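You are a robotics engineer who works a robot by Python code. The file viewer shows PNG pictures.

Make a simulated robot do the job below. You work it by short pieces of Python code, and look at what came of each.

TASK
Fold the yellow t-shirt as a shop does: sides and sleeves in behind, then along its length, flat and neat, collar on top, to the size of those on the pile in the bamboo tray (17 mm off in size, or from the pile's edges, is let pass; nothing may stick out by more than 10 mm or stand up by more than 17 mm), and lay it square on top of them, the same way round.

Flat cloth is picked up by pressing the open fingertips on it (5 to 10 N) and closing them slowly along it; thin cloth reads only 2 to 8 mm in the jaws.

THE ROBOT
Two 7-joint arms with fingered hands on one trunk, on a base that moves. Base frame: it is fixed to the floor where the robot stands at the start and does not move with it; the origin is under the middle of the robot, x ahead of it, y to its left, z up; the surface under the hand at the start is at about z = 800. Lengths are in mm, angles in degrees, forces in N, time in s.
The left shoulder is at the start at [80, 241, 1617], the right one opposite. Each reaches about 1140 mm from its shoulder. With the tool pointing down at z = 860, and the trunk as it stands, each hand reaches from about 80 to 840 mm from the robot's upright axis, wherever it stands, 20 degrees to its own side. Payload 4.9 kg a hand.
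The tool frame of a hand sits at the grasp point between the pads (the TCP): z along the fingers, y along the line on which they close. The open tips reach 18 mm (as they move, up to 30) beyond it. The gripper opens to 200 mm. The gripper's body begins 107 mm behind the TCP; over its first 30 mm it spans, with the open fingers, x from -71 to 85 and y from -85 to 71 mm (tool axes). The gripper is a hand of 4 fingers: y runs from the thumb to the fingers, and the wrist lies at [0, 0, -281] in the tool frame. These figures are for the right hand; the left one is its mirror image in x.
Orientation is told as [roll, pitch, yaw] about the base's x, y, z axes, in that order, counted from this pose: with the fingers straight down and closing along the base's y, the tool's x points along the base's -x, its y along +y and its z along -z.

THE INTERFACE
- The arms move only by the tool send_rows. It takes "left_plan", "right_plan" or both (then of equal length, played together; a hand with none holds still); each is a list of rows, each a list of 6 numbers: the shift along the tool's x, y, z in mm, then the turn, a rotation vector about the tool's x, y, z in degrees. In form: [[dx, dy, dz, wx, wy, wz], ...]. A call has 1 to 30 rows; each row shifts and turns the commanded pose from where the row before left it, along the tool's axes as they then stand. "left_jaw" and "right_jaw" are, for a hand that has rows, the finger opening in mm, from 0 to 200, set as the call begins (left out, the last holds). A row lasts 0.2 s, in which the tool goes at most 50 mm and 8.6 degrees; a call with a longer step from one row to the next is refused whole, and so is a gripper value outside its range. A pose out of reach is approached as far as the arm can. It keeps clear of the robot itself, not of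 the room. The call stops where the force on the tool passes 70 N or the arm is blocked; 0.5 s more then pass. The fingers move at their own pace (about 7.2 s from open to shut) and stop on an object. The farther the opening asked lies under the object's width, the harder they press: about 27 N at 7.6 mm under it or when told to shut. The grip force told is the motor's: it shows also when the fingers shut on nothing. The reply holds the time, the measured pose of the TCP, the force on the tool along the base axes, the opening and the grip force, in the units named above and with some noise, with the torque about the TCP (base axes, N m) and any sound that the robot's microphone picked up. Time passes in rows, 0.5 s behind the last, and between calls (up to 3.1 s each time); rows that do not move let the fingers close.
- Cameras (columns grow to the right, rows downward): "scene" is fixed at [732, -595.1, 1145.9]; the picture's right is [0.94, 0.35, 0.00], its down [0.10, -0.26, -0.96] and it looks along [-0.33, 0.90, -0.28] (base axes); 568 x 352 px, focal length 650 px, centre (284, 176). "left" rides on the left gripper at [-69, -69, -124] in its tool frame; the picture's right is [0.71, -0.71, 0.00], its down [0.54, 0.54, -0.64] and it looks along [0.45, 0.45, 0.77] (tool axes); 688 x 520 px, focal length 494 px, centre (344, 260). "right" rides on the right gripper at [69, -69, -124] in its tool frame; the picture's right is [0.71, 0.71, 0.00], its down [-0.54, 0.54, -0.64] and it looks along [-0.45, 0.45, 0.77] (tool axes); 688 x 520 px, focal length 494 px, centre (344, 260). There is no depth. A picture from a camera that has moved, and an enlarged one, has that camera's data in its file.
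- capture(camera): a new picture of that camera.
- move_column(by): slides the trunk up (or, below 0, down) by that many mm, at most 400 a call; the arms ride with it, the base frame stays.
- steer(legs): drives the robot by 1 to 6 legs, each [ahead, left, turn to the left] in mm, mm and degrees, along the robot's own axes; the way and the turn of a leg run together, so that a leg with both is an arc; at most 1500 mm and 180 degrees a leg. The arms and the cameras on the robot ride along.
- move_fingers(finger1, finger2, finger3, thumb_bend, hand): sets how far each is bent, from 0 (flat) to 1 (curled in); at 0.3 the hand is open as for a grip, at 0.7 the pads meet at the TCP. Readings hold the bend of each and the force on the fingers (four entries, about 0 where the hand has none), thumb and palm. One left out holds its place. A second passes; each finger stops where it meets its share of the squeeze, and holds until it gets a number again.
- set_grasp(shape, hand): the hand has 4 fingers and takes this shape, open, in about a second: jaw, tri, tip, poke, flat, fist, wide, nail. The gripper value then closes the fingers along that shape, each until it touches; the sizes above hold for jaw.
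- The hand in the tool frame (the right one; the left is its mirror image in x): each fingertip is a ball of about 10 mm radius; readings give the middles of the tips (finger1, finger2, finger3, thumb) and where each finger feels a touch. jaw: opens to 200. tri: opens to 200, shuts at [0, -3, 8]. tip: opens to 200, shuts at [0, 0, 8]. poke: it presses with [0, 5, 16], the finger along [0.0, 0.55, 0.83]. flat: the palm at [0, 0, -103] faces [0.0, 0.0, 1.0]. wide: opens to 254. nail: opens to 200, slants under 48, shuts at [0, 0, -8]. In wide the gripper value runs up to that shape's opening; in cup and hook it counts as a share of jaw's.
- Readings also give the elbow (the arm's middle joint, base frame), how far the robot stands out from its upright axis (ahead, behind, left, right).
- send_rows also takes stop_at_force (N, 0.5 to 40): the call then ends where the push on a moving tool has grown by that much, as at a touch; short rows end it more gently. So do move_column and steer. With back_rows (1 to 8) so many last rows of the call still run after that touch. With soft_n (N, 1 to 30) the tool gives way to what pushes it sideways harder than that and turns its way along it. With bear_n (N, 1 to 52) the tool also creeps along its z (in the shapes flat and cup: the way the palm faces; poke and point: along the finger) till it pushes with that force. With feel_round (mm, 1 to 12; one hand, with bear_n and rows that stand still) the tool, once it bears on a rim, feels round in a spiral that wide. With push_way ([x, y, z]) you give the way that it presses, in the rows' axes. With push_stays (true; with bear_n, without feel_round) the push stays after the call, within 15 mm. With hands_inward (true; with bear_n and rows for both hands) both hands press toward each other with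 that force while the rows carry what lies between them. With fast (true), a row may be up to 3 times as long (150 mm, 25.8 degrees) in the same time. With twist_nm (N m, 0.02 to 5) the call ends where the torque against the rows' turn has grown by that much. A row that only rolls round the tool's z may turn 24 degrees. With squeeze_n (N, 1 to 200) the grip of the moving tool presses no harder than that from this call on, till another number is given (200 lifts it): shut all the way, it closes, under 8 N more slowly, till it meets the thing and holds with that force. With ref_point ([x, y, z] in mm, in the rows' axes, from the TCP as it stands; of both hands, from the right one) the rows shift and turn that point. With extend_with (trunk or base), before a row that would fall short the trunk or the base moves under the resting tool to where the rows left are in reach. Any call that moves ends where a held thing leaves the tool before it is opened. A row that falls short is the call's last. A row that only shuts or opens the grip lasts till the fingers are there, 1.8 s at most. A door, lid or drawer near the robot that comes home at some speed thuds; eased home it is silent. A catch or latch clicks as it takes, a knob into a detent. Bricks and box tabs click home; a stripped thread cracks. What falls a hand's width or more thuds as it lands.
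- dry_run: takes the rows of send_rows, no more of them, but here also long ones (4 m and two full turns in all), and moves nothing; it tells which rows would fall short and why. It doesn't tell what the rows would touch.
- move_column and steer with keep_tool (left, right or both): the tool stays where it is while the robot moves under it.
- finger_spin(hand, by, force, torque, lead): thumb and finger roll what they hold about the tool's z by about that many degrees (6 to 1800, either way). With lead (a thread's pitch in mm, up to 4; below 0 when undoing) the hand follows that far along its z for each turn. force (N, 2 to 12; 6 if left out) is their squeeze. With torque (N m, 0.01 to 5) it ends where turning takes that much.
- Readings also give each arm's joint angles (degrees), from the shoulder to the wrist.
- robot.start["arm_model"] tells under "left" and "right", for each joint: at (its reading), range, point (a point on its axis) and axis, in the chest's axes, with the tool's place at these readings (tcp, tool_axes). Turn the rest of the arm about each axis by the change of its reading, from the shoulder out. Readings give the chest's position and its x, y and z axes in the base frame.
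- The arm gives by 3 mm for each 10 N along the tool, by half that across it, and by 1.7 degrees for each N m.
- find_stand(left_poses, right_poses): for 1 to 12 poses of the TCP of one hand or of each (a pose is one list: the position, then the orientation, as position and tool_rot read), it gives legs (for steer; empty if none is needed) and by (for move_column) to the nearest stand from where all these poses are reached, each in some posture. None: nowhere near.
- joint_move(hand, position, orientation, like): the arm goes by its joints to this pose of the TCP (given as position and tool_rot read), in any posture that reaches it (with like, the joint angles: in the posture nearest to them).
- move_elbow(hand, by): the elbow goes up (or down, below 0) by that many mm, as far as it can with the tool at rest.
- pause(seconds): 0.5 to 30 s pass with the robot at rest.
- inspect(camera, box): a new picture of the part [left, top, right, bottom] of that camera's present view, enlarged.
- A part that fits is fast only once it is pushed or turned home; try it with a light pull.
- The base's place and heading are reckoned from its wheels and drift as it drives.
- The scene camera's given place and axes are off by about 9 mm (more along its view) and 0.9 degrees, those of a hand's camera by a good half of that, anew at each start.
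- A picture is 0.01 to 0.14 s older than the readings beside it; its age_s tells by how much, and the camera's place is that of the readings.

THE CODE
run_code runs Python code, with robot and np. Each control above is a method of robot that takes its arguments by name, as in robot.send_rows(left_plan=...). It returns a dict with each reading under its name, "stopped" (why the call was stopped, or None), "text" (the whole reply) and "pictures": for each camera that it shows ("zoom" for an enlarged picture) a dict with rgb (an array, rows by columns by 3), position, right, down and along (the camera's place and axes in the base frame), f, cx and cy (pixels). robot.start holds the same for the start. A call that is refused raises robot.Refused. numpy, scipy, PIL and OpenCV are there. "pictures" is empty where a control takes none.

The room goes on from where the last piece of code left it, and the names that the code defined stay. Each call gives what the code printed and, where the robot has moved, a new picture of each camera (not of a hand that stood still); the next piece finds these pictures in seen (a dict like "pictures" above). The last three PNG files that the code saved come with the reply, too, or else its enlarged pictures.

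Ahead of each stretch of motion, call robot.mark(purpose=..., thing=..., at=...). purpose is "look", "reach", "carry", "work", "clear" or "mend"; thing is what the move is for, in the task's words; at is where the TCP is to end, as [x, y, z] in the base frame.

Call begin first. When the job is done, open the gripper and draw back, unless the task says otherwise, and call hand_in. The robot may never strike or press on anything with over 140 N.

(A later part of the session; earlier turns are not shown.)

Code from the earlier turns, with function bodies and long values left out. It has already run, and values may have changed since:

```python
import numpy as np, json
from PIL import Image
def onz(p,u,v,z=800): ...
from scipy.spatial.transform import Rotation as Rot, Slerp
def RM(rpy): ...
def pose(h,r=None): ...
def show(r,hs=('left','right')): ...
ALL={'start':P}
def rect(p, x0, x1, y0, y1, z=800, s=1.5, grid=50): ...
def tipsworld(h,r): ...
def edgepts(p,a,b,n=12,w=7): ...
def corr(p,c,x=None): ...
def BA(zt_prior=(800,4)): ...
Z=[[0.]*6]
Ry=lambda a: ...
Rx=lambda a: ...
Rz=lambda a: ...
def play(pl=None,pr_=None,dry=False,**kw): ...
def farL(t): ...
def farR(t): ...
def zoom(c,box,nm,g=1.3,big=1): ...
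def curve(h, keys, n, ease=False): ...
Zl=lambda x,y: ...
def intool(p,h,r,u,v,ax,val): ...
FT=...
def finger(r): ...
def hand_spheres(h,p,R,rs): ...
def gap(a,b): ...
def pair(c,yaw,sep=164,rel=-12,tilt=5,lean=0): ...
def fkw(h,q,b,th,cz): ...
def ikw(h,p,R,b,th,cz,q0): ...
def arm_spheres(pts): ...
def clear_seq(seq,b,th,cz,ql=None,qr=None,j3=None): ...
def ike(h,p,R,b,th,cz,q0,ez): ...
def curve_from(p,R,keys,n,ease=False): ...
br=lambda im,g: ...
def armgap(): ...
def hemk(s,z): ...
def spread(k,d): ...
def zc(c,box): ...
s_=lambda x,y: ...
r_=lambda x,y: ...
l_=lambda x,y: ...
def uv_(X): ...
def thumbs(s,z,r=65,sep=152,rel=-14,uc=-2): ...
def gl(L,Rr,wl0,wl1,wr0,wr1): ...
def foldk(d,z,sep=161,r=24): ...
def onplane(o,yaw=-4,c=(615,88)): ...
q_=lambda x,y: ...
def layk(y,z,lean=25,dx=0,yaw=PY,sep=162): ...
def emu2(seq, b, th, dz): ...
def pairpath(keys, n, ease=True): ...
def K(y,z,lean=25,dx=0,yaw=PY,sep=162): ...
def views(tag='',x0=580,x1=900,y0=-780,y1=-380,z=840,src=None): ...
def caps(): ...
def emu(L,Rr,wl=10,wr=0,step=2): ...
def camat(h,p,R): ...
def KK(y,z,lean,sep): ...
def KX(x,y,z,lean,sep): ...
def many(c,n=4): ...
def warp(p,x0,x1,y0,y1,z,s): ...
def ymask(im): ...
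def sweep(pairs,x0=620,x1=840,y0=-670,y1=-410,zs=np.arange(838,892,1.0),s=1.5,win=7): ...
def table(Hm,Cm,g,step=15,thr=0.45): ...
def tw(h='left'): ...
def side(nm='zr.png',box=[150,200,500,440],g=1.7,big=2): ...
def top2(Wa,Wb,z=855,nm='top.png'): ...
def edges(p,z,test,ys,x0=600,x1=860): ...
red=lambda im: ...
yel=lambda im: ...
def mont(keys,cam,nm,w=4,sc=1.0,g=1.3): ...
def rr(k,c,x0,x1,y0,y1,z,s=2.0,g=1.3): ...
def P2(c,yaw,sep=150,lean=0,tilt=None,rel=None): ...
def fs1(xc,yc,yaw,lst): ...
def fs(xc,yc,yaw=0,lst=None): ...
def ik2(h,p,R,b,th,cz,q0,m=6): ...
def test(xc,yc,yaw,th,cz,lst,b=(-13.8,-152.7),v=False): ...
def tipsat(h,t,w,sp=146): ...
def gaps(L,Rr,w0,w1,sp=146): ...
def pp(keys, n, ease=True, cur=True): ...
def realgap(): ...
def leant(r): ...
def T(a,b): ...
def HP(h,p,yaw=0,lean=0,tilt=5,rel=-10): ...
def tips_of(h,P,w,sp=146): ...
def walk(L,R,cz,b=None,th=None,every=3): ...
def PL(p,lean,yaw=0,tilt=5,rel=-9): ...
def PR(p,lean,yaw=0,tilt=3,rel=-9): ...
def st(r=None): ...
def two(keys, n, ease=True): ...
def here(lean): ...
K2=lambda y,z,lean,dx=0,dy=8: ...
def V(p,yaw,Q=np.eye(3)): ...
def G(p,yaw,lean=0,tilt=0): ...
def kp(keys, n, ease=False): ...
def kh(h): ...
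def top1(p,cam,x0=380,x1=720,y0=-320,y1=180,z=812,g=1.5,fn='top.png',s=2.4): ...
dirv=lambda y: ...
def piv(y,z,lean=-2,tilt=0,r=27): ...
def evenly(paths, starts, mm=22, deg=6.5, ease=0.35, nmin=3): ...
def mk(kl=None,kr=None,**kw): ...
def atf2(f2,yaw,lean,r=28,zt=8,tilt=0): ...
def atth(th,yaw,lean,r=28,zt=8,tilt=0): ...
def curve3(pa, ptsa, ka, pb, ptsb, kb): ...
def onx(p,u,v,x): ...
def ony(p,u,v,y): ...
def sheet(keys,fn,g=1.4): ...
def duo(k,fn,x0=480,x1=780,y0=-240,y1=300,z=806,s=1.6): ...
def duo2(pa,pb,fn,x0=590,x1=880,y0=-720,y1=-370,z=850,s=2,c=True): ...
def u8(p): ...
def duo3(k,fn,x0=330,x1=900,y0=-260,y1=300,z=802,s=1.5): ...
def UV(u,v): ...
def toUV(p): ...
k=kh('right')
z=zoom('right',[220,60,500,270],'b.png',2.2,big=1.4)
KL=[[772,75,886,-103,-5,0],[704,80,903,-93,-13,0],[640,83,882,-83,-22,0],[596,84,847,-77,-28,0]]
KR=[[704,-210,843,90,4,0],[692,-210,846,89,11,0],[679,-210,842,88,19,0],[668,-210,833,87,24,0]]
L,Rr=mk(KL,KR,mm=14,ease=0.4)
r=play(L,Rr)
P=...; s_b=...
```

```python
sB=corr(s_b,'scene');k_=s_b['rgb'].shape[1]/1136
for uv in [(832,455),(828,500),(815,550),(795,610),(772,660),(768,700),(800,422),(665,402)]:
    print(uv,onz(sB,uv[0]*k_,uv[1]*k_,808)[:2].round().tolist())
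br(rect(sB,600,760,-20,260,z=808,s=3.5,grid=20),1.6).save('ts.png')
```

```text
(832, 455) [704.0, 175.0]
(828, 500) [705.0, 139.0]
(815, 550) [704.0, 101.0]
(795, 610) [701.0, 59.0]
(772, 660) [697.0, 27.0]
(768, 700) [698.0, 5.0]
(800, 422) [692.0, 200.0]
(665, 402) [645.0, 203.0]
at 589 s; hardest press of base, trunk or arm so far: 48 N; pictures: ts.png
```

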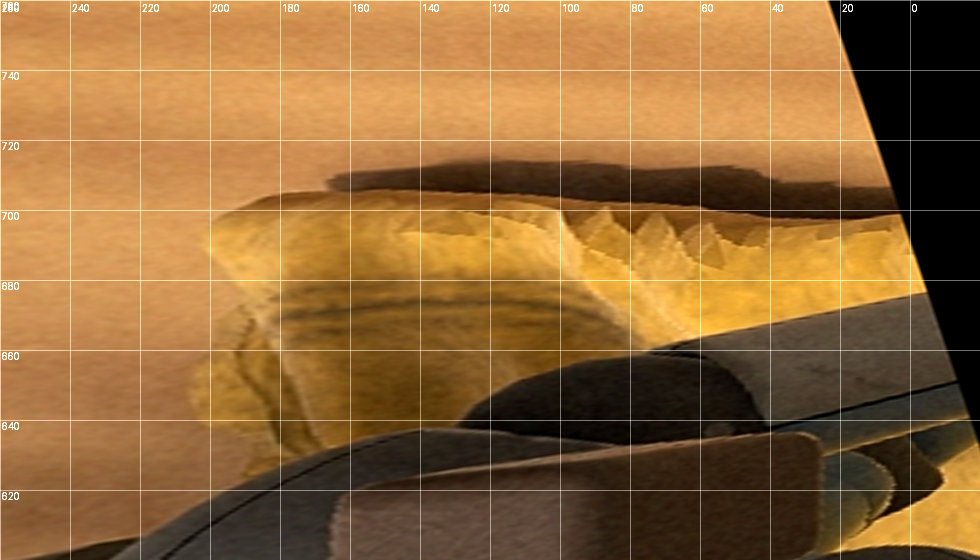

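```python
L,Rr=mk([[588,84,845,-77,-28,0]],[[657,-210,831,87,24,0]],mm=4,ease=0.3)
r=play(L,Rr)
robot.mark(purpose='clear',thing='far flap of the yellow t-shirt',at=[620,-225,885])
k=kh('right')
Rr=[pose('right')]+kp([k,[653,-210,833,88,9,0],[648,-210,830,89,-8,0]],6)+kp([[648,-210,830,89,-8,0],[632,-211,830,89,-10,0],[618,-214,842,89,-6,0],[622,-228,888,89,0,0]],8)
for i in (3,6,9,11,12): print(tips_of('right',Rr[i],18)[[1,3]].tolist())
HL=hand_spheres('left',*pose('left'),[116,10]*2);print([round(gap(HL,hand_spheres('right',*y,[146,19]*2))) for y in Rr])
r=play(None,Rr,right_jaw=18)
if r:
    st();realgap();P=caps();ALL['w14']=P
    qb=top1(P['right'],'right',460,760,-260,240,807,1.4,'tr.png',2)
```

```text
t 589.7 stopped None
left pos [588.7, 84.3, 844.8] rot [28.1, 0.1, -76.9] F [1.5, -2.3, -1.4] w 0.0 gf 18.2 ff [0.0, 0.0, 0.0, 0.0, 0.1, 0.0] 
   tips [[-114.7, 0.3, 6.0], [-1.2, 10.1, 9.6], [116.1, 0.4, 5.7], [-0.2, -8.3, 7.9]] q [40.8, 59.2, -110.0, 119.7, 25.7, -93.3, 96.6]
right pos [657.9, -210.1, 830.8] rot [-24.1, -0.1, 86.7] F [-1.6, 1.2, 1.4] w 0.0 gf 18.4 ff [0.0, 0.1, 0.1, 0.1, 0.0, 0.0] 
   tips [[116.4, 0.2, 6.4], [-0.1, 10.5, 9.3], [-115.6, 0.0, 7.6], [0.3, -6.9, 10.0]] q [50.0, 79.6, -119.9, 113.7, 40.6, -63.6, -94.4]
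[[635.5, -209.4, 822.1], [673.0, -210.7, 828.1]]
[[628.1, -209.7, 824.7], [665.7, -210.3, 819.4]]
[[609.9, -210.9, 825.6], [647.3, -211.5, 819.1]]
[[598.6, -213.1, 833.9], [636.3, -213.7, 829.5]]
[[598.5, -215.6, 842.5], [636.3, -216.3, 839.4]]
[35, 34, 32, 31, 30, 29, 28, 24, 21, 19, 18, 19, 22, 30, 46]
t 594.1 stopped None
left pos [589.1, 84.3, 844.5] rot [28.0, 0.1, -76.8] F [1.7, -1.6, -1.4] w 0.0 gf 18.2 ff [0.0, 0.0, 0.0, 0.0, 0.1, 0.1] 
   tips [[-114.7, 0.3, 6.0], [-1.2, 10.1, 9.6], [116.1, 0.4, 5.7], [-0.2, -8.3, 7.9]] q [40.8, 59.3, -110.0, 119.6, 25.8, -93.3, 96.6]
right pos [621.9, -228.4, 888.0] rot [0.3, -0.1, 89.2] F [-2.3, -2.8, 0.6] w 18.5 gf 0.1 ff [0.0, 0.1, 0.0, 0.0, 0.0, 0.0] 
   tips [[146.0, -0.1, -13.6], [-0.5, 18.6, 7.9], [-146.0, 0.2, -12.5], [-0.2, -18.2, 8.7]] q [48.3, 87.7, -113.0, 107.3, 80.5, -68.8, -117.7]
elbows [379.9, 461.9, 1120.0] [399.0, -545.0, 1327.0] chest [-1.9, 1.4, 1361.0] base [-8.4, 2.2, 0.3] []
Larm 239 Rarm 261 hands 48 fk err [6, 6]
at 594 s; hardest press of base, trunk or arm so far: 48 N; pictures: scene, right, left, tr.png
```

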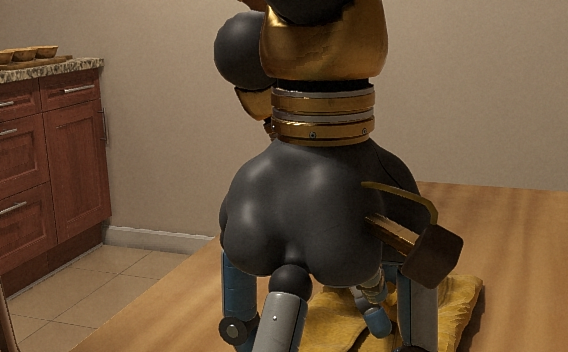

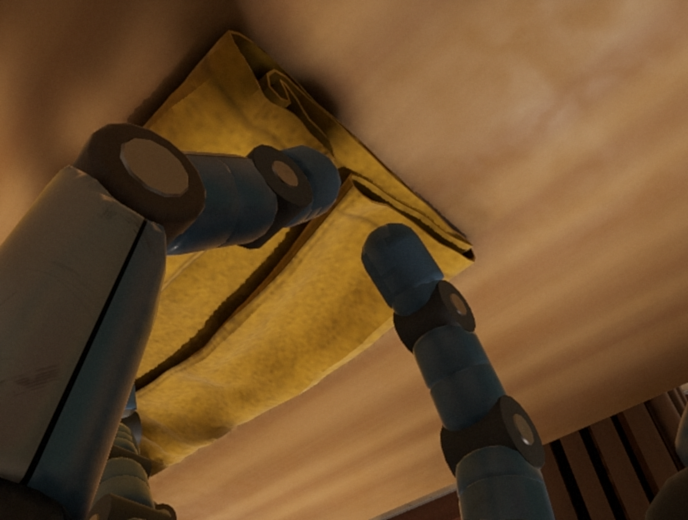

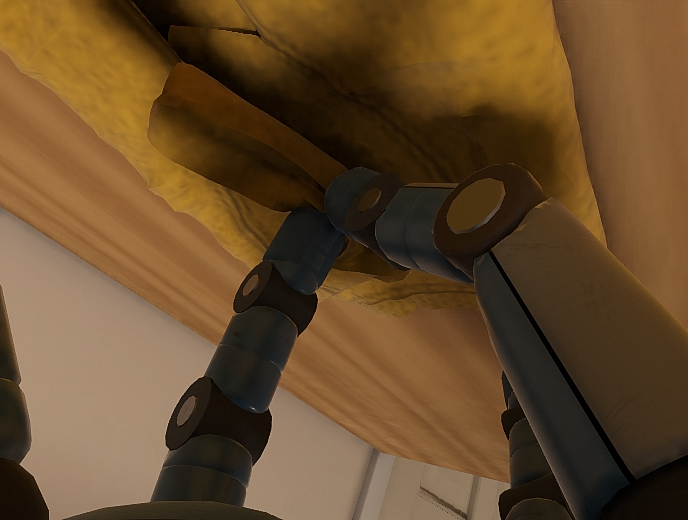

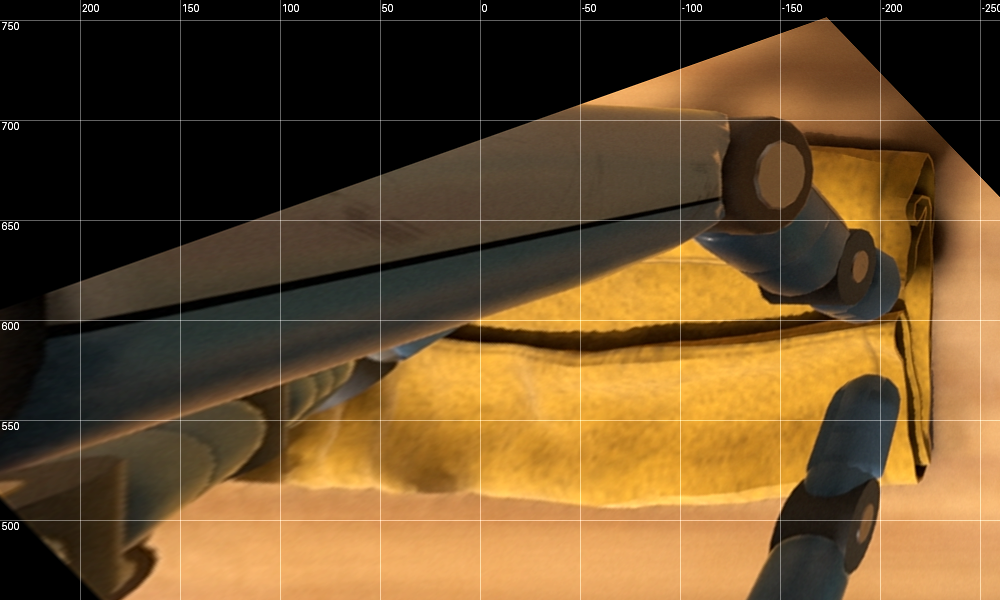

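```python
zoom('right',[180,20,400,185],'b.png',2.0,big=1.4)
robot.mark(purpose='clear',thing='far sleeve of the yellow t-shirt',at=[545,80,900])
k=kh('left')
L=[pose('left')]+kp([k,[586,80,846,-76,-13,0],[582,74,840,-75,6,0]],6)+kp([[582,74,840,-75,6,0],[562,69,838,-75,8,0],[542,66,848,-77,5,0],[540,80,900,-84,0,0]],9)
for i in (3,6,9,11,12): print(tips_of('left',L[i],20)[[1,3]].tolist())
HR=hand_spheres('right',*pose('right'),[146,19]*2);print([round(gap(HR,hand_spheres('left',*y,[146,20]*2))) for y in L]);walk(L,None,1361,every=5)
```

```text
[[606.7, 85.1, 842.7], [568.8, 75.7, 833.7]]
[[600.4, 78.9, 830.0], [562.0, 68.6, 834.1]]
[[580.1, 73.8, 827.3], [541.8, 63.6, 832.9]]
[[564.7, 71.1, 832.8], [526.1, 61.5, 837.2]]
[[560.7, 70.3, 838.3], [521.9, 61.4, 841.8]]
[26, 24, 22, 20, 19, 19, 19, 20, 22, 24, 27, 31, 34, 37, 41, 50]
0 l e0 elb[381, 460, 1121] q[40, 59, -110, 119, 26, -93, 96] 
5 l e0 elb[391, 445, 1120] q[38, 58, -96, 106, 57, -93, 82] 
10 l e0 elb[387, 439, 1110] q[38, 56, -94, 104, 64, -95, 81] 
15 l e0 elb[392, 465, 1140] q[40, 61, -95, 116, 62, -98, 80]
at 594 s; hardest press of base, trunk or arm so far: 48 N; pictures: b.png
```

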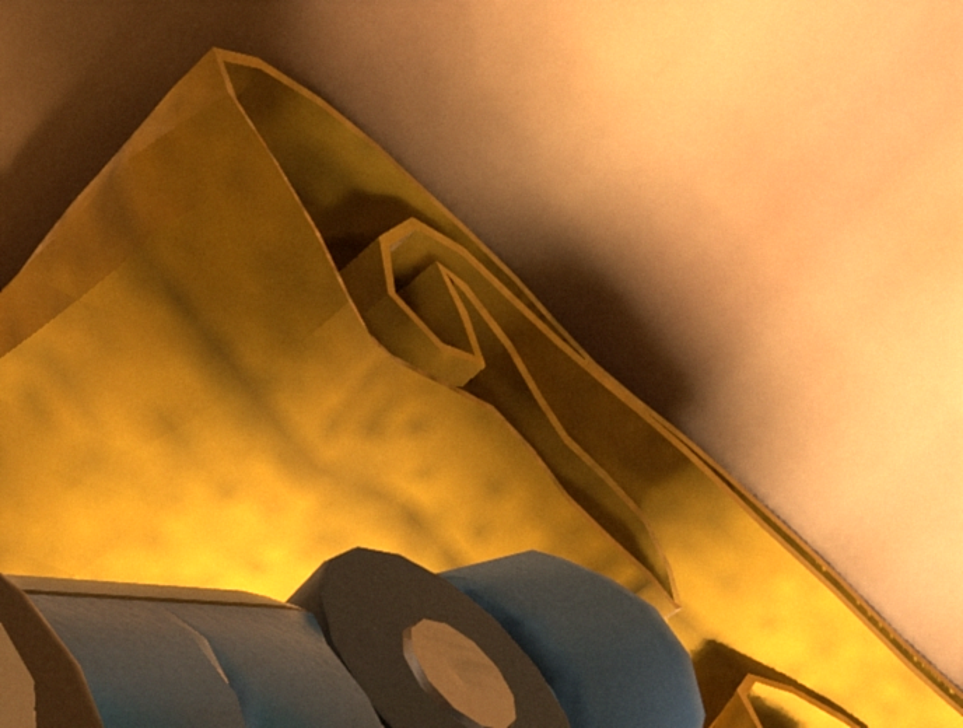

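```python
r=play(L,None,left_jaw=20)
if r:
    st();realgap();P=caps();ALL['w15']=P
    qa=top1(P['left'],'left',460,800,-60,280,810,1.3,'tl.png',2.4)
    s_b=robot.inspect(camera='scene',box=[250,200,568,352])['pictures']['zoom'];br(Image.fromarray(s_b['rgb']),1.5).resize((1136,704),Image.BICUBIC).save('a.png')
```

```text
t 598.5 stopped None
left pos [539.1, 80.5, 900.0] rot [0.0, 0.0, -83.8] F [0.8, -2.3, 0.1] w 20.6 gf 0.1 ff [0.0, 0.0, 0.1, 0.0, 0.0, 0.0] 
   tips [[-146.0, 0.5, -13.9], [-0.6, 19.8, 7.7], [145.5, 0.7, -13.3], [-0.1, -19.4, 7.6]] q [40.9, 60.8, -95.0, 116.8, 61.4, -98.7, 80.9]
right pos [621.6, -228.4, 887.4] rot [0.3, -0.1, 89.1] F [-0.5, -1.2, 0.9] w 18.5 gf 0.1 ff [0.0, 0.0, 0.0, 0.0, 0.0, 0.1] 
   tips [[146.0, -0.1, -13.6], [-0.5, 18.6, 7.9], [-146.0, 0.2, -12.5], [-0.2, -18.2, 8.7]] q [48.3, 87.6, -113.0, 107.3, 80.4, -68.8, -117.6]
elbows [390.0, 468.0, 1140.1] [399.0, -545.0, 1327.0] chest [-1.9, 1.4, 1361.6] base [-8.4, 2.2, 0.3] []
Larm 253 Rarm 247 hands 50 fk err [6, 7]
at 599 s; hardest press of base, trunk or arm so far: 48 N; pictures: scene, left, tl.png, a.png
```

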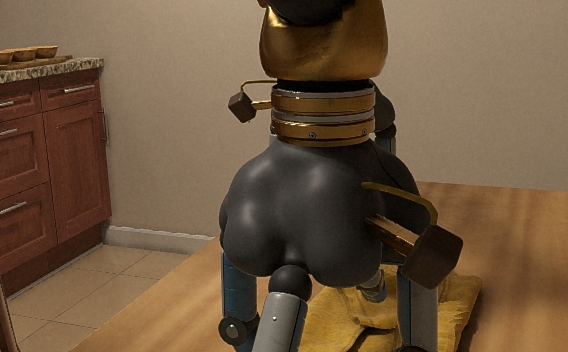

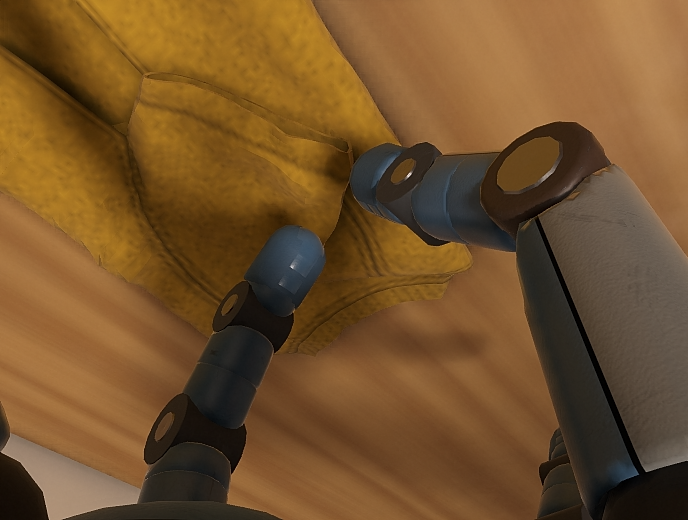

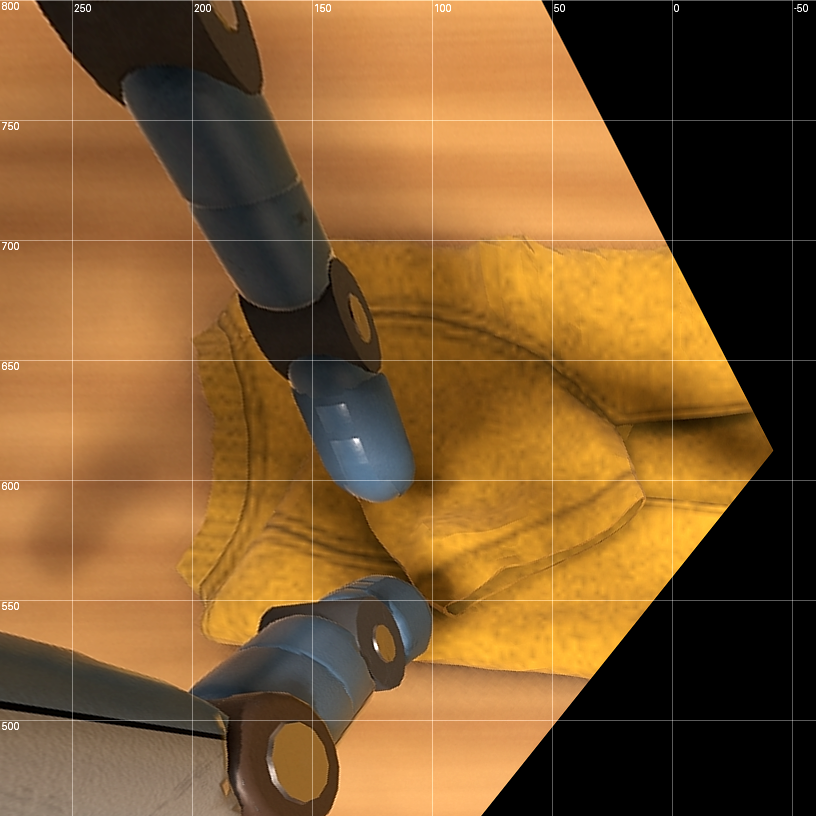

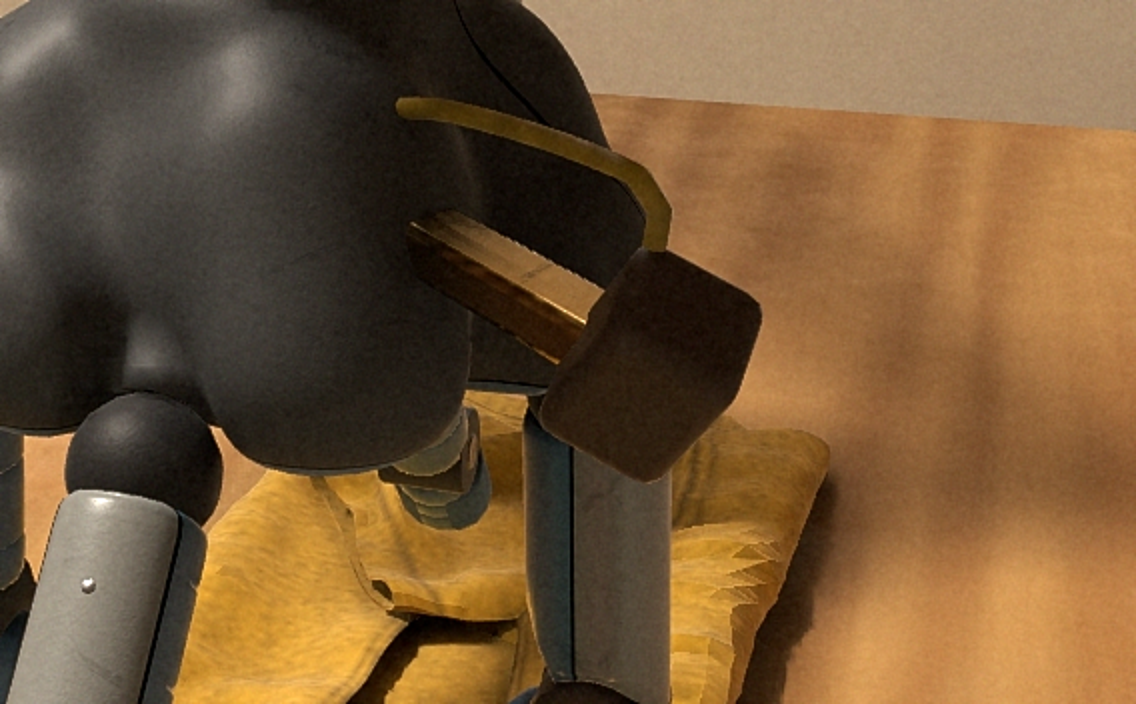

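```python
def pg(sep,rl,rr,tl,tr,r=26,spl=146,spr=146,dy=0,dz=0,r2=None):
    a=HP('left',[sep/2,dy,820+dz],0,0,tl,rl);b=HP('right',[-sep/2,0,820],0,0,tr,rr)
    return gap(hand_spheres('left',*a,[spl,r]*2),hand_spheres('right',*b,[spr,r2 or r]*2))
for sep in (136,142,148):
    res=[]
    for rl in range(-50,51,4):
        for rr in range(-50,51,4):
            res.append((round(min(pg(sep,rl,rr,7.5,7.5),pg(sep,rl,rr,7.5,7.5,10,130,130)),1),rl,rr))
    res.sort(reverse=True);print(sep,res[:8]);print('   small',[x for x in res if max(abs(x[1]),abs(x[2]))<=22][:5])
print(FT)
```

```text
136 [(np.float64(22.9), 50, 50), (np.float64(22.9), -50, -50), (np.float64(17.0), 50, 46), (np.float64(17.0), 46, 50), (np.float64(17.0), -46, -50), (np.float64(17.0), -50, -46), (np.float64(15.6), 46, 46), (np.float64(15.6), -46, -46)]
   small [(np.float64(-6.2), 6, 6), (np.float64(-6.2), -6, -6), (np.float64(-6.3), 22, -10), (np.float64(-6.3), 10, -22), (np.float64(-6.3), -10, 22)]
142 [(np.float64(27.1), 50, 50), (np.float64(27.1), -50, -50), (np.float64(19.9), 50, 46), (np.float64(19.9), 46, 50), (np.float64(19.9), -46, -50), (np.float64(19.9), -50, -46), (np.float64(18.9), 46, 46), (np.float64(18.9), -46, -46)]
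   small [(np.float64(-2.5), 22, -6), (np.float64(-2.5), 6, -22), (np.float64(-2.5), -6, 22), (np.float64(-2.5), -22, 6), (np.float64(-3.6), 14, 2)]
148 [(np.float64(30.9), 50, 50), (np.float64(30.9), -50, -50), (np.float64(23.3), 50, 46), (np.float64(23.3), 46, 50), (np.float64(23.3), -46, -50), (np.float64(23.3), -50, -46), (np.float64(21.6), 46, 46), (np.float64(21.6), -46, -46)]
   small [(np.float64(0.7), 14, 2), (np.float64(0.7), 2, 14), (np.float64(0.7), -2, -14), (np.float64(0.7), -14, -2), (np.float64(0.0), 22, -6)]
{10: [(55, -103), (56, -39), (27, -8), (10, 8)], 28: [(55, -103), (70, -41), (46, -7), (28, 8)], 60: [(55, -103), (82, -45), (73, -9), (60, 8)], 110: [(55, -103), (92, -52), (108, -14), (110, 8)], 146: [(57, -103), (98, -60), (129, -31), (146, -12)]}
at 599 s; hardest press of base, trunk or arm so far: 48 N; pictures: none, as the robot has not moved
```

```python
def pg2(sep,rl,rr,tl,tr,rL,spL,rR,spR,dzR=0,dyR=0,lean=0):
    a=HP('left',[sep/2,0,820],0,lean,tl,rl);b=HP('right',[-sep/2,dyR,820+dzR],0,lean,tr,rr)
    HA=hand_spheres('left',*a,[spL,rL]*2);HB=hand_spheres('right',*b,[spR,rR]*2)
    return gap(HA,HB),(HB[:,2]-HB[:,3]).min(),(HA[:,2]-HA[:,3]).min()
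for dz,tr in ((20,12),(28,16),(36,20)):
    res=[]
    for rl in range(-20,21,4):
        for rr in range(-20,21,4):
            g=[pg2(141,rl,rr,7,tr,26,146,10,116,dz),pg2(141,rl,rr,7,tr,10,130,10,116,dz),pg2(141,rl,rr,7,tr,10,116,10,116,dz)]
            res.append((round(min(x[0] for x in g),1),rl,rr,round(g[0][1])))
    res.sort(reverse=True);print(dz,tr,[tuple(map(float,x)) for x in res[:6]],'| small',[tuple(map(float,x)) for x in res if max(abs(x[1]),abs(x[2]))<=12][:4])
print('closed pair')
for t in (8,10,12,14):
    print(t,[(rel,round(pg2(141,rel,rel,t,t,10,116,10,116)[0]),round(pg2(141,rel,rel,t,t,20,146,20,146)[0]),round(pg2(148,rel,rel,t,t,30,146,30,146)[0])) for rel in (-6,-8,-10,-12,-14)])
```

```text
20 12 [(-2.9, 20.0, 0.0, 800.0), (-2.9, -20.0, 0.0, 800.0), (-4.2, 20.0, 4.0, 800.0), (-4.2, -20.0, -4.0, 800.0), (-5.3, 20.0, 8.0, 801.0), (-5.3, -20.0, -8.0, 801.0)] | small [(-7.5, 0.0, 12.0, 801.0), (-7.5, 0.0, -12.0, 801.0), (-10.6, 4.0, -12.0, 801.0), (-10.6, -4.0, 12.0, 801.0)]
28 16 [(0.2, 20.0, 0.0, 801.0), (0.2, -20.0, 0.0, 801.0), (-0.5, 20.0, 4.0, 801.0), (-0.5, -20.0, -4.0, 801.0), (-1.0, 20.0, 8.0, 801.0), (-1.0, -20.0, -8.0, 801.0)] | small [(-8.6, 0.0, 8.0, 801.0), (-8.6, 0.0, -8.0, 801.0), (-9.1, 0.0, 12.0, 801.0), (-9.1, 0.0, -12.0, 801.0)]
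36 20 [(1.8, 20.0, 4.0, 801.0), (1.8, -20.0, -4.0, 801.0), (1.2, 20.0, 8.0, 801.0), (1.2, -20.0, -8.0, 801.0), (0.2, 20.0, 12.0, 802.0), (0.2, -20.0, -12.0, 802.0)] | small [(-11.2, 0.0, 8.0, 801.0), (-11.2, 0.0, -8.0, 801.0), (-11.5, 0.0, 12.0, 802.0), (-11.5, 0.0, -12.0, 802.0)]
closed pair
8 [(-6, -5, -4, -4), (-8, 1, 2, 2), (-10, 0, 2, 7), (-12, -1, -2, 3), (-14, -1, -6, 0)]
10 [(-6, -4, -4, -3), (-8, 2, 2, 3), (-10, 1, 5, 9), (-12, 0, 1, 7), (-14, 0, -4, 2)]
12 [(-6, -4, -3, -3), (-8, 2, 3, 3), (-10, 3, 8, 9), (-12, 2, 3, 10), (-14, 2, -1, 5)]
14 [(-6, -5, -3, -4), (-8, 0, 3, 2), (-10, 6, 8, 8), (-12, 5, 6, 12), (-14, 5, 1, 8)]
at 599 s; hardest press of base, trunk or arm so far: 48 N; pictures: none, as the robot has not moved
```

```python
def PP(c,yaw=-1.5,sep=146,lean=0,tilt=8,rel=-9.5):
    u=Rz(yaw)@np.array([1.,0,0]);c=np.array(c,float)
    return HP('left',c+u*sep/2,yaw,lean,tilt,rel),HP('right',c-u*sep/2,yaw,lean,tilt,rel)
def key(P_):
    p,R=P_;e=Rot.from_matrix(R@RM([0,0,0]).T).as_euler('ZXY',degrees=True);return [*p,e[0],-e[1],e[2]]
for rel in (-8,-8.5,-9,-9.5,-10): print(rel,[round(pg2(146,rel,rel,8,8,r_,s_,r_,s_)[0],1) for r_,s_ in ((24,146),(18,146),(10,130),(10,116))],pg2(146,rel,rel,8,8,24,146,24,146)[1:])
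a,b=PP([602,-198,850],rel=-9);print(np.round(key(a),1),np.round(key(b),1))
a1,b1=PP([602,-205,900],sep=215,rel=-9)
KL=[[640,50,950,-62,0,2],[722,-70,950,-30,0,5],key(a1),key(a)]
KR=[[560,-245,925,55,0,-2],[500,-235,930,15,0,-6],key(b1),key(b)]
L,Rr=mk(KL,KR,mm=20,deg=6,ease=0.3);print(len(L))
gaps(L,Rr,(20,18),(28,28))
for cz in (1361,1290): print(cz);walk(L,Rr,cz,every=6)
if len(L)<=30: play(L,Rr,dry=True)
```

```text
-8 [np.float64(1.5), np.float64(1.5), np.float64(-2.7), np.float64(1.7)] (np.float64(800.6129958013273), np.float64(800.6129958013273))
-8.5 [np.float64(3.0), np.float64(2.3), np.float64(-3.2), np.float64(3.1)] (np.float64(800.5841491917157), np.float64(800.5841491917157))
-9 [np.float64(4.4), np.float64(1.6), np.float64(-3.6), np.float64(4.4)] (np.float64(800.5553401797472), np.float64(800.5553401797472))
-9.5 [np.float64(4.3), np.float64(1.0), np.float64(-4.0), np.float64(4.8)] (np.float64(800.5265709593394), np.float64(800.5265709593394))
-10 [np.float64(3.5), np.float64(0.3), np.float64(-4.3), np.float64(4.5)] (np.float64(800.4978437213801), np.float64(800.4978437213801))
[ 675.  -199.9  850.   -10.4    1.2    7.9] [ 529.  -196.1  850.   -10.4   -1.2   -7.9]
25
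gap [38, 26, 17, 15, 24, 41, 61, 83, 95, 96, 87, 79, 73, 65, 56, 48, 43, 43, 46, 29, 14, 8, 0, 2, 4]
maxx 869 low [831, 831]
1361
0 l e0 elb[397, 462, 1145] q[40, 61, -93, 114, 62, -99, 81] r e0 elb[395, -549, 1327] q[49, 88, -113, 108, 81, -69, -115] 240
6 l e0 elb[447, 401, 1176] q[28, 65, -83, 99, 66, -102, 95] r e0 elb[350, -591, 1334] q[57, 88, -111, 119, 78, -71, -80] 193
12 l e0 elb[490, 267, 1204] q[8, 68, -75, 71, 66, -100, 115] r e0 elb[310, -615, 1301] q[63, 84, -110, 131, 67, -76, -37] 243
18 l e0 elb[481, 131, 1220] q[-10, 70, -70, 48, 68, -95, 130] r e0 elb[317, -598, 1250] q[61, 77, -110, 133, 60, -82, -8] 167
24 l e0 elb[463, 125, 1179] q[-12, 64, -72, 49, 66, -90, 137] r e0 elb[333, -571, 1208] q[57, 72, -114, 124, 54, -79, -6] 100
1290
0 l e0 elb[416, 463, 1107] q[38, 65, -87, 117, 69, -104, 84] r e0 elb[389, -557, 1299] q[50, 93, -108, 111, 87, -73, -115] 240
6 l e0 elb[463, 403, 1143] q[27, 70, -79, 101, 72, -106, 97] r e0 elb[345, -594, 1317] q[58, 95, -105, 122, 86, -73, -80] 193
12 l e0 elb[502, 272, 1172] q[9, 73, -74, 74, 71, -104, 117] r e0 elb[315, -616, 1305] q[63, 93, -105, 134, 77, -74, -36] 243
18 l e0 elb[494, 142, 1182] q[-9, 74, -70, 52, 71, -100, 133] r e0 elb[336, -602, 1270] q[59, 89, -105, 136, 70, -79, -5] 173
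24 l e0 elb[479, 141, 1136] q[-9, 68, -72, 56, 69, -96, 141] r e0 elb[360, -577, 1224] q[55, 83, -111, 128, 64, -77, -1] 107
every row is in reach
left fingertips at the last pose, as now bent (base frame): [[818.0, -228.0, 844.0], [677.0, -181.0, 842.0], [534.0, -174.0, 883.0], [669.0, -221.0, 843.0]]
right fingertips at the last pose, as now bent (base frame): [[385.0, -170.0, 842.0], [534.0, -178.0, 842.0], [669.0, -223.0, 884.0], [527.0, -215.0, 841.0]]
at 599 s; hardest press of base, trunk or arm so far: 48 N; pictures: scene
```

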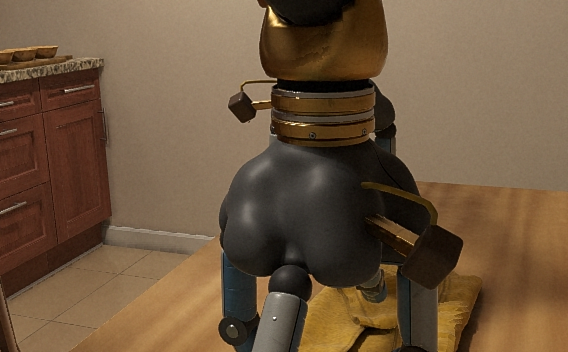

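```python
robot.mark(purpose='reach',thing='hem corners of the yellow t-shirt',at=[675,-199,821])
a,b=PP([601.5,-198,850],sep=148,rel=-9.2);a1,b1=PP([601.5,-200,895],sep=220,rel=-9.2)
KL=[[640,50,950,-62,0,2],[722,-70,950,-30,0,5],key(a1),key(a)]
KR=[[560,-245,925,55,0,-2],[500,-235,930,15,0,-6],key(b1),key(b)]
L,Rr=mk(KL,KR,mm=20,deg=6,ease=0.3)
gaps(L,Rr,(20,18),(28,28))
r=play(L,Rr,left_jaw=28,right_jaw=28)
if r:
    st();realgap();P=caps();ALL['x1']=P
    a_=br(rect(corr(P['left'],'left'),490,720,-250,-20,z=807,s=3.4,grid=20),1.7);b_=br(rect(corr(P['right'],'right'),490,720,-250,-20,z=807,s=3.4,grid=20),1.7)
    im=Image.new('RGB',(a_.width*2,a_.height));im.paste(a_,(0,0));im.paste(b_,(a_.width,0));im.save('top.png')
```

```text
gap [38, 26, 17, 15, 23, 39, 59, 81, 95, 96, 88, 80, 73, 67, 57, 50, 45, 45, 49, 32, 16, 13, 5, 3, 5]
maxx 870 low [831, 831]
t 603.9 stopped None
left pos [674.9, -201.1, 850.3] rot [-1.4, 7.7, -10.9] F [0.7, -0.7, 1.2] w 27.7 gf 0.1 ff [0.0, 0.0, 0.0, 0.1, 0.1, 0.0] 
   tips [[-146.0, 0.5, -13.9], [-0.6, 22.4, 7.8], [145.5, 0.7, -13.3], [0.1, -23.8, 8.0]] q [-10.1, 64.3, -73.2, 52.1, 66.3, -90.4, 138.1]
right pos [528.1, -196.1, 848.9] rot [1.3, -7.9, -10.8] F [-2.2, -2.1, 1.2] w 27.1 gf 0.1 ff [0.1, 0.0, 0.0, 0.0, 0.0, 0.1] 
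   tips [[146.0, -0.1, -13.6], [-0.1, 23.2, 8.4], [-146.0, 0.2, -12.5], [0.4, -24.4, 8.2]] q [57.1, 72.9, -114.3, 124.7, 53.6, -79.1, -4.1]
elbows [466.0, 135.0, 1178.0] [336.0, -571.0, 1214.0] chest [-1.6, -0.5, 1361.4] base [-8.4, 2.2, 0.3] []
Larm 102 Rarm 158 hands 4 fk err [7, 6]
at 604 s; hardest press of base, trunk or arm so far: 48 N; pictures: scene, right, left, top.png
```

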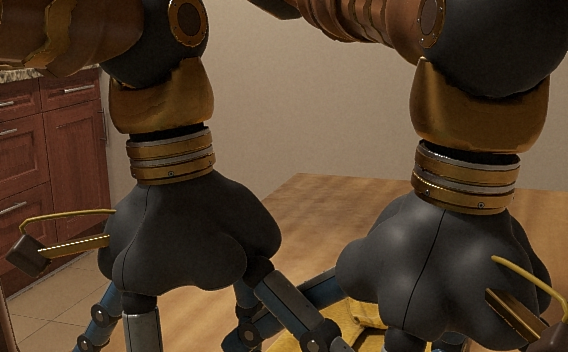

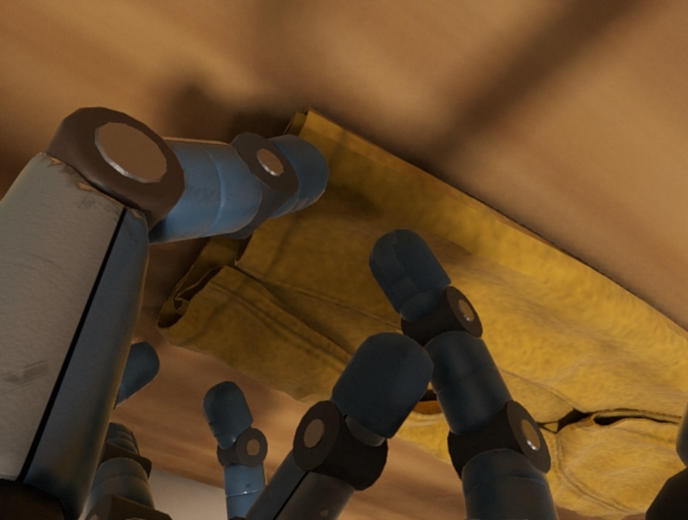

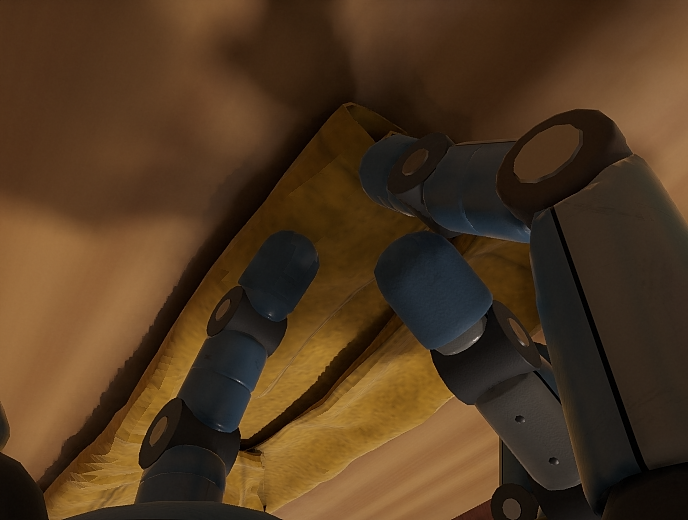

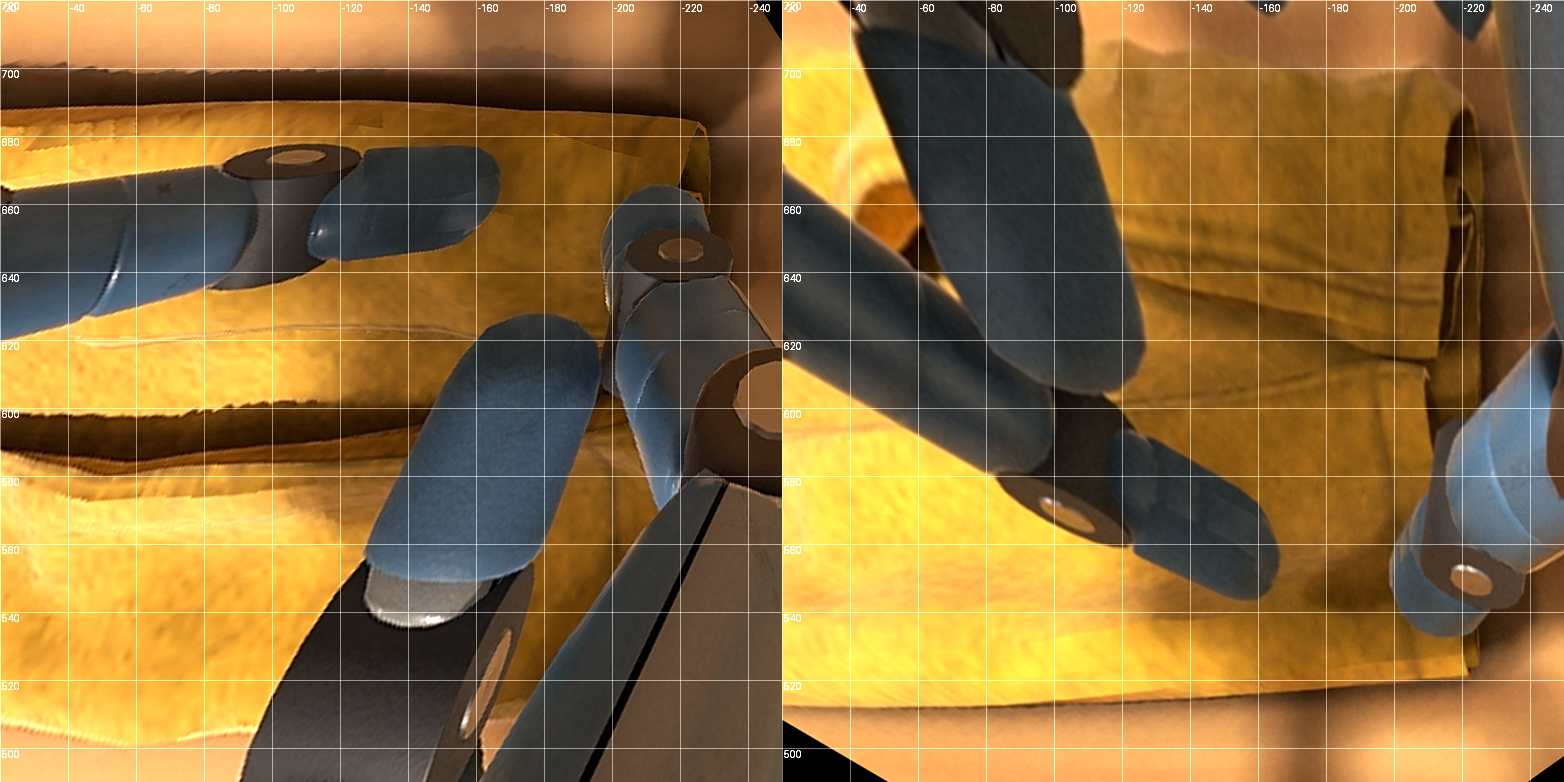

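```python
robot.mark(purpose='work',thing='pinch the hem corners of the yellow t-shirt',at=[676,-183,822])
a,b=PP([604,-195.5,824],sep=145.5,rel=-9.2,tilt=7.5)
L,Rr=mk([key(a)],[key(b)],mm=8,ease=0.5)
r=play(L,Rr)
r=robot.send_rows(left_plan=Z*5,right_plan=Z*5,bear_n=7);show(r);print(tw('left'),tw('right'))
zoom('left',[220,80,500,290],'a.png',2.0);zoom('right',[190,80,470,290],'b.png',2.1)
```

```text
t 605.2 stopped None
left pos [677.3, -197.8, 824.8] rot [-1.3, 7.9, -10.8] F [-0.3, -0.4, 1.9] w 27.7 gf 0.0 ff [0.0, 0.0, 0.0, 0.1, 0.0, 0.0] 
   tips [[-146.0, 0.5, -13.9], [-0.6, 22.4, 7.8], [145.5, 0.7, -13.3], [0.1, -23.8, 8.0]] q [-11.2, 63.1, -73.0, 48.8, 65.5, -88.4, 136.0]
right pos [530.9, -194.5, 824.6] rot [1.1, -7.6, -10.7] F [-1.6, -0.5, 3.4] w 27.3 gf 0.0 ff [0.0, 0.0, 0.0, 0.0, 0.0, 0.0] 
   tips [[146.0, -0.1, -13.6], [-0.1, 23.2, 8.4], [-146.0, 0.2, -12.5], [-0.3, -23.2, 8.1]] q [56.4, 71.3, -115.9, 122.0, 52.1, -77.8, -4.8]
t 606.7 stopped None
left pos [676.9, -197.4, 820.8] rot [-1.3, 7.8, -10.8] F [-0.1, -0.1, 4.9] w 28.8 gf 0.0 ff [0.0, 0.1, 0.1, 0.1, 0.1, 0.1] 
   tips [[-146.0, 0.5, -13.9], [-0.5, 23.3, 7.7], [145.5, 0.7, -13.3], [0.1, -23.8, 8.0]] q [-11.4, 62.9, -73.0, 48.3, 65.2, -88.0, 135.8]
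right pos [531.3, -194.4, 822.7] rot [1.0, -7.6, -10.7] F [-2.4, 0.6, 4.5] w 29.0 gf 0.2 ff [0.1, 0.0, 0.0, 0.0, 0.0, 0.0] 
   tips [[146.0, -0.1, -13.6], [-0.1, 23.2, 8.4], [-146.0, 0.2, -12.5], [0.0, -24.0, 7.8]] q [56.3, 71.1, -116.0, 121.7, 52.0, -77.7, -4.9]
[[ 821.  -224.1  814.7]
 [ 680.6 -174.6  812.6]
 [ 537.3 -169.7  853.7]
 [ 671.3 -220.7  813.4]] [[ 387.3 -167.5  816.9]
 [ 536.8 -171.7  814.8]
 [ 671.9 -221.   854.4]
 [ 527.9 -218.   814.6]]
at 607 s; hardest press of base, trunk or arm so far: 48 N; pictures: scene, right, left, a.png, b.png
```

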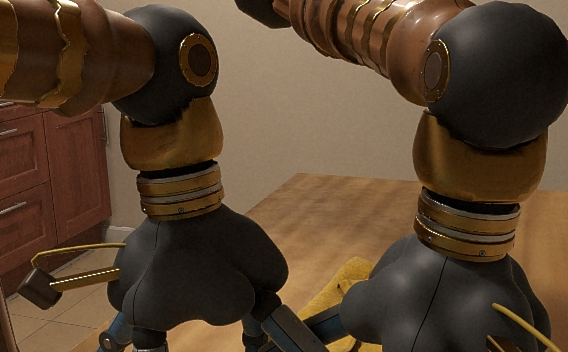

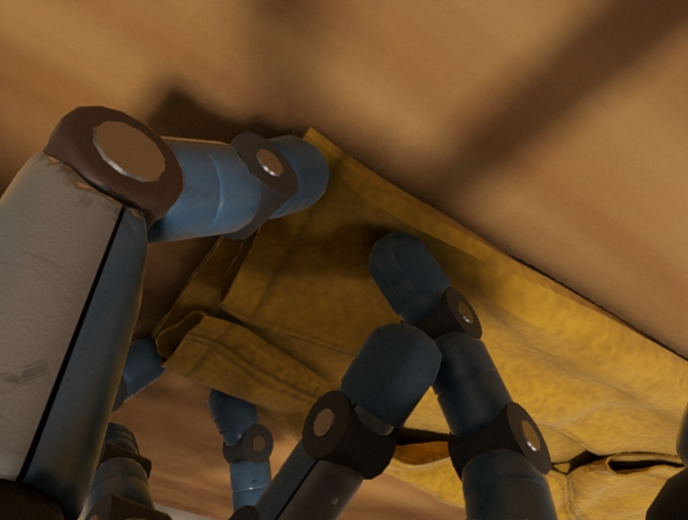

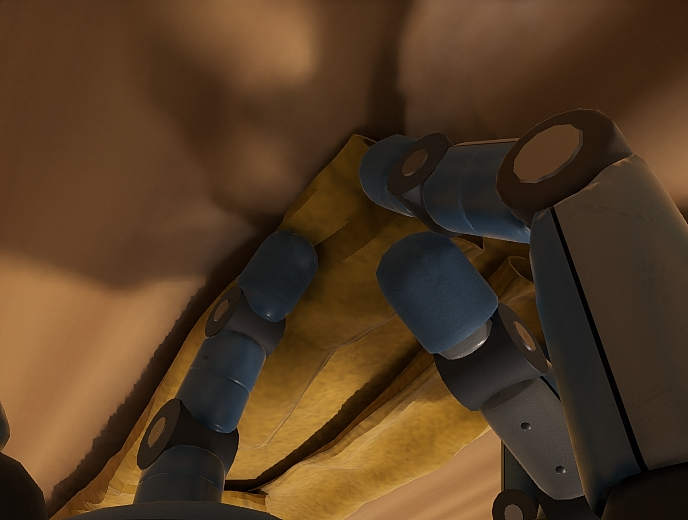

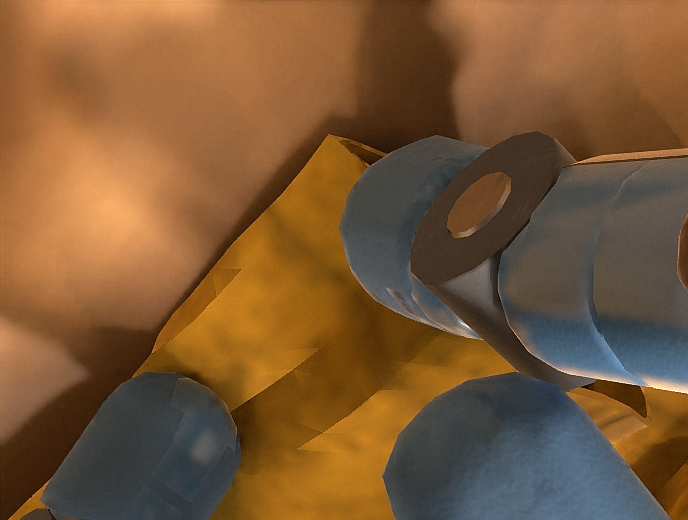

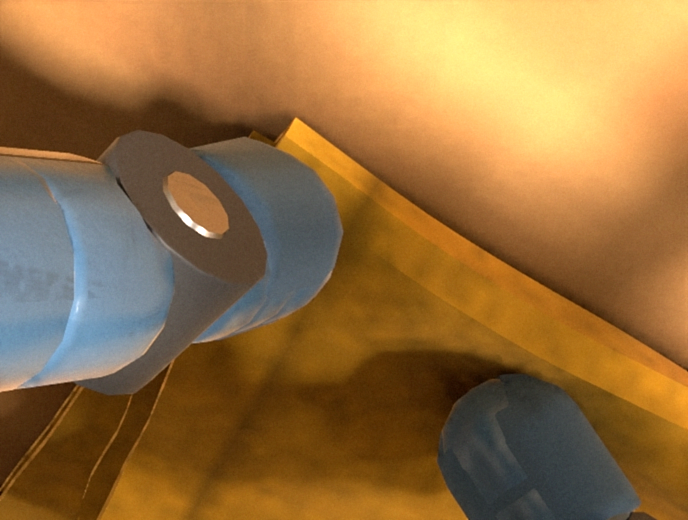

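```python
kl=kh('left');kr=kh('right')
L=kp([kl,[kl[0]-1,kl[1]+12,*kl[2:]]],6);Rr=kp([kr,[kr[0]-1,kr[1]+12,*kr[2:]]],6)
r=play(L+[L[-1]]*3,Rr+[Rr[-1]]*3,left_jaw=0,right_jaw=0,bear_n=8,squeeze_n=18);print(tw('left')[[1,3]],tw('right')[[1,3]]);realgap()
robot.mark(purpose='work',thing='fold the yellow t-shirt along its length, hem to shoulders',at=[690,160,850])
cm=(pose('left')[0]+pose('right')[0])/2;print(cm)
a,b=PP([cm[0],cm[1]+5,853],sep=147,rel=-9.5,tilt=10)
L,Rr=mk([key(a)],[key(b)],mm=8,ease=0.3)
r=play(L,Rr)
zoom('left',[200,80,520,320],'a.png',2.0);zoom('right',[170,80,490,320],'b.png',2.1)
```

```text
t 609.0 stopped None
left pos [674.7, -188.0, 821.1] rot [-1.3, 8.1, -9.5] F [-1.5, -4.4, 8.2] w 2.1 gf 18.1 ff [3.1, 0.0, 0.0, 0.0, 0.0, 0.1] 
   tips [[-136.8, 0.1, -6.3], [0.0, 3.2, 8.3], [145.3, -4.7, -13.3], [1.0, -14.7, 7.8]] q [-9.8, 62.2, -72.8, 50.3, 64.9, -88.7, 137.3]
right pos [531.1, -180.7, 824.9] rot [1.2, -8.0, -10.9] F [0.6, 2.0, 8.7] w 0.0 gf 18.5 ff [0.7, 0.1, 0.0, 0.0, 0.1, 0.0] 
   tips [[130.6, 0.6, -1.5], [-0.4, 8.6, 11.9], [-135.9, 0.7, -4.2], [0.3, -8.5, 10.1]] q [54.9, 70.5, -115.5, 121.8, 51.5, -78.5, -3.5]
[[ 674.  -184.8  812.8]
 [ 670.2 -202.3  813.9]] [[ 534.8 -172.4  813.4]
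 [ 530.6 -189.1  814.7]]
Larm 96 Rarm 156 hands -3 fk err [6, 5]
[ 602.9  -184.35  823.  ]
t 610.5 stopped None
left pos [676.0, -180.9, 850.2] rot [-1.3, 9.4, -11.0] F [-3.1, -6.3, 1.9] w 2.1 gf 17.2 ff [0.0, 0.1, 0.0, 0.0, 0.0, 0.0] 
   tips [[-116.1, -0.5, 6.2], [0.0, 3.2, 8.3], [137.8, -4.2, -8.4], [1.0, -14.7, 7.8]] q [-8.5, 63.3, -71.8, 52.9, 65.7, -92.6, 136.6]
right pos [530.0, -177.3, 850.2] rot [1.4, -9.4, -10.4] F [-0.7, 7.0, -0.1] w 0.0 gf 3.4 ff [0.0, 0.0, 0.1, 0.0, 0.0, 0.0] 
   tips [[132.0, -0.4, -2.7], [-2.3, 10.7, 11.1], [-138.4, 1.6, -6.7], [0.3, -3.8, 6.4]] q [55.0, 71.7, -113.9, 125.0, 51.5, -80.4, -2.1]
at 611 s; hardest press of base, trunk or arm so far: 48 N; pictures: scene, right, left, a.png, b.png
```

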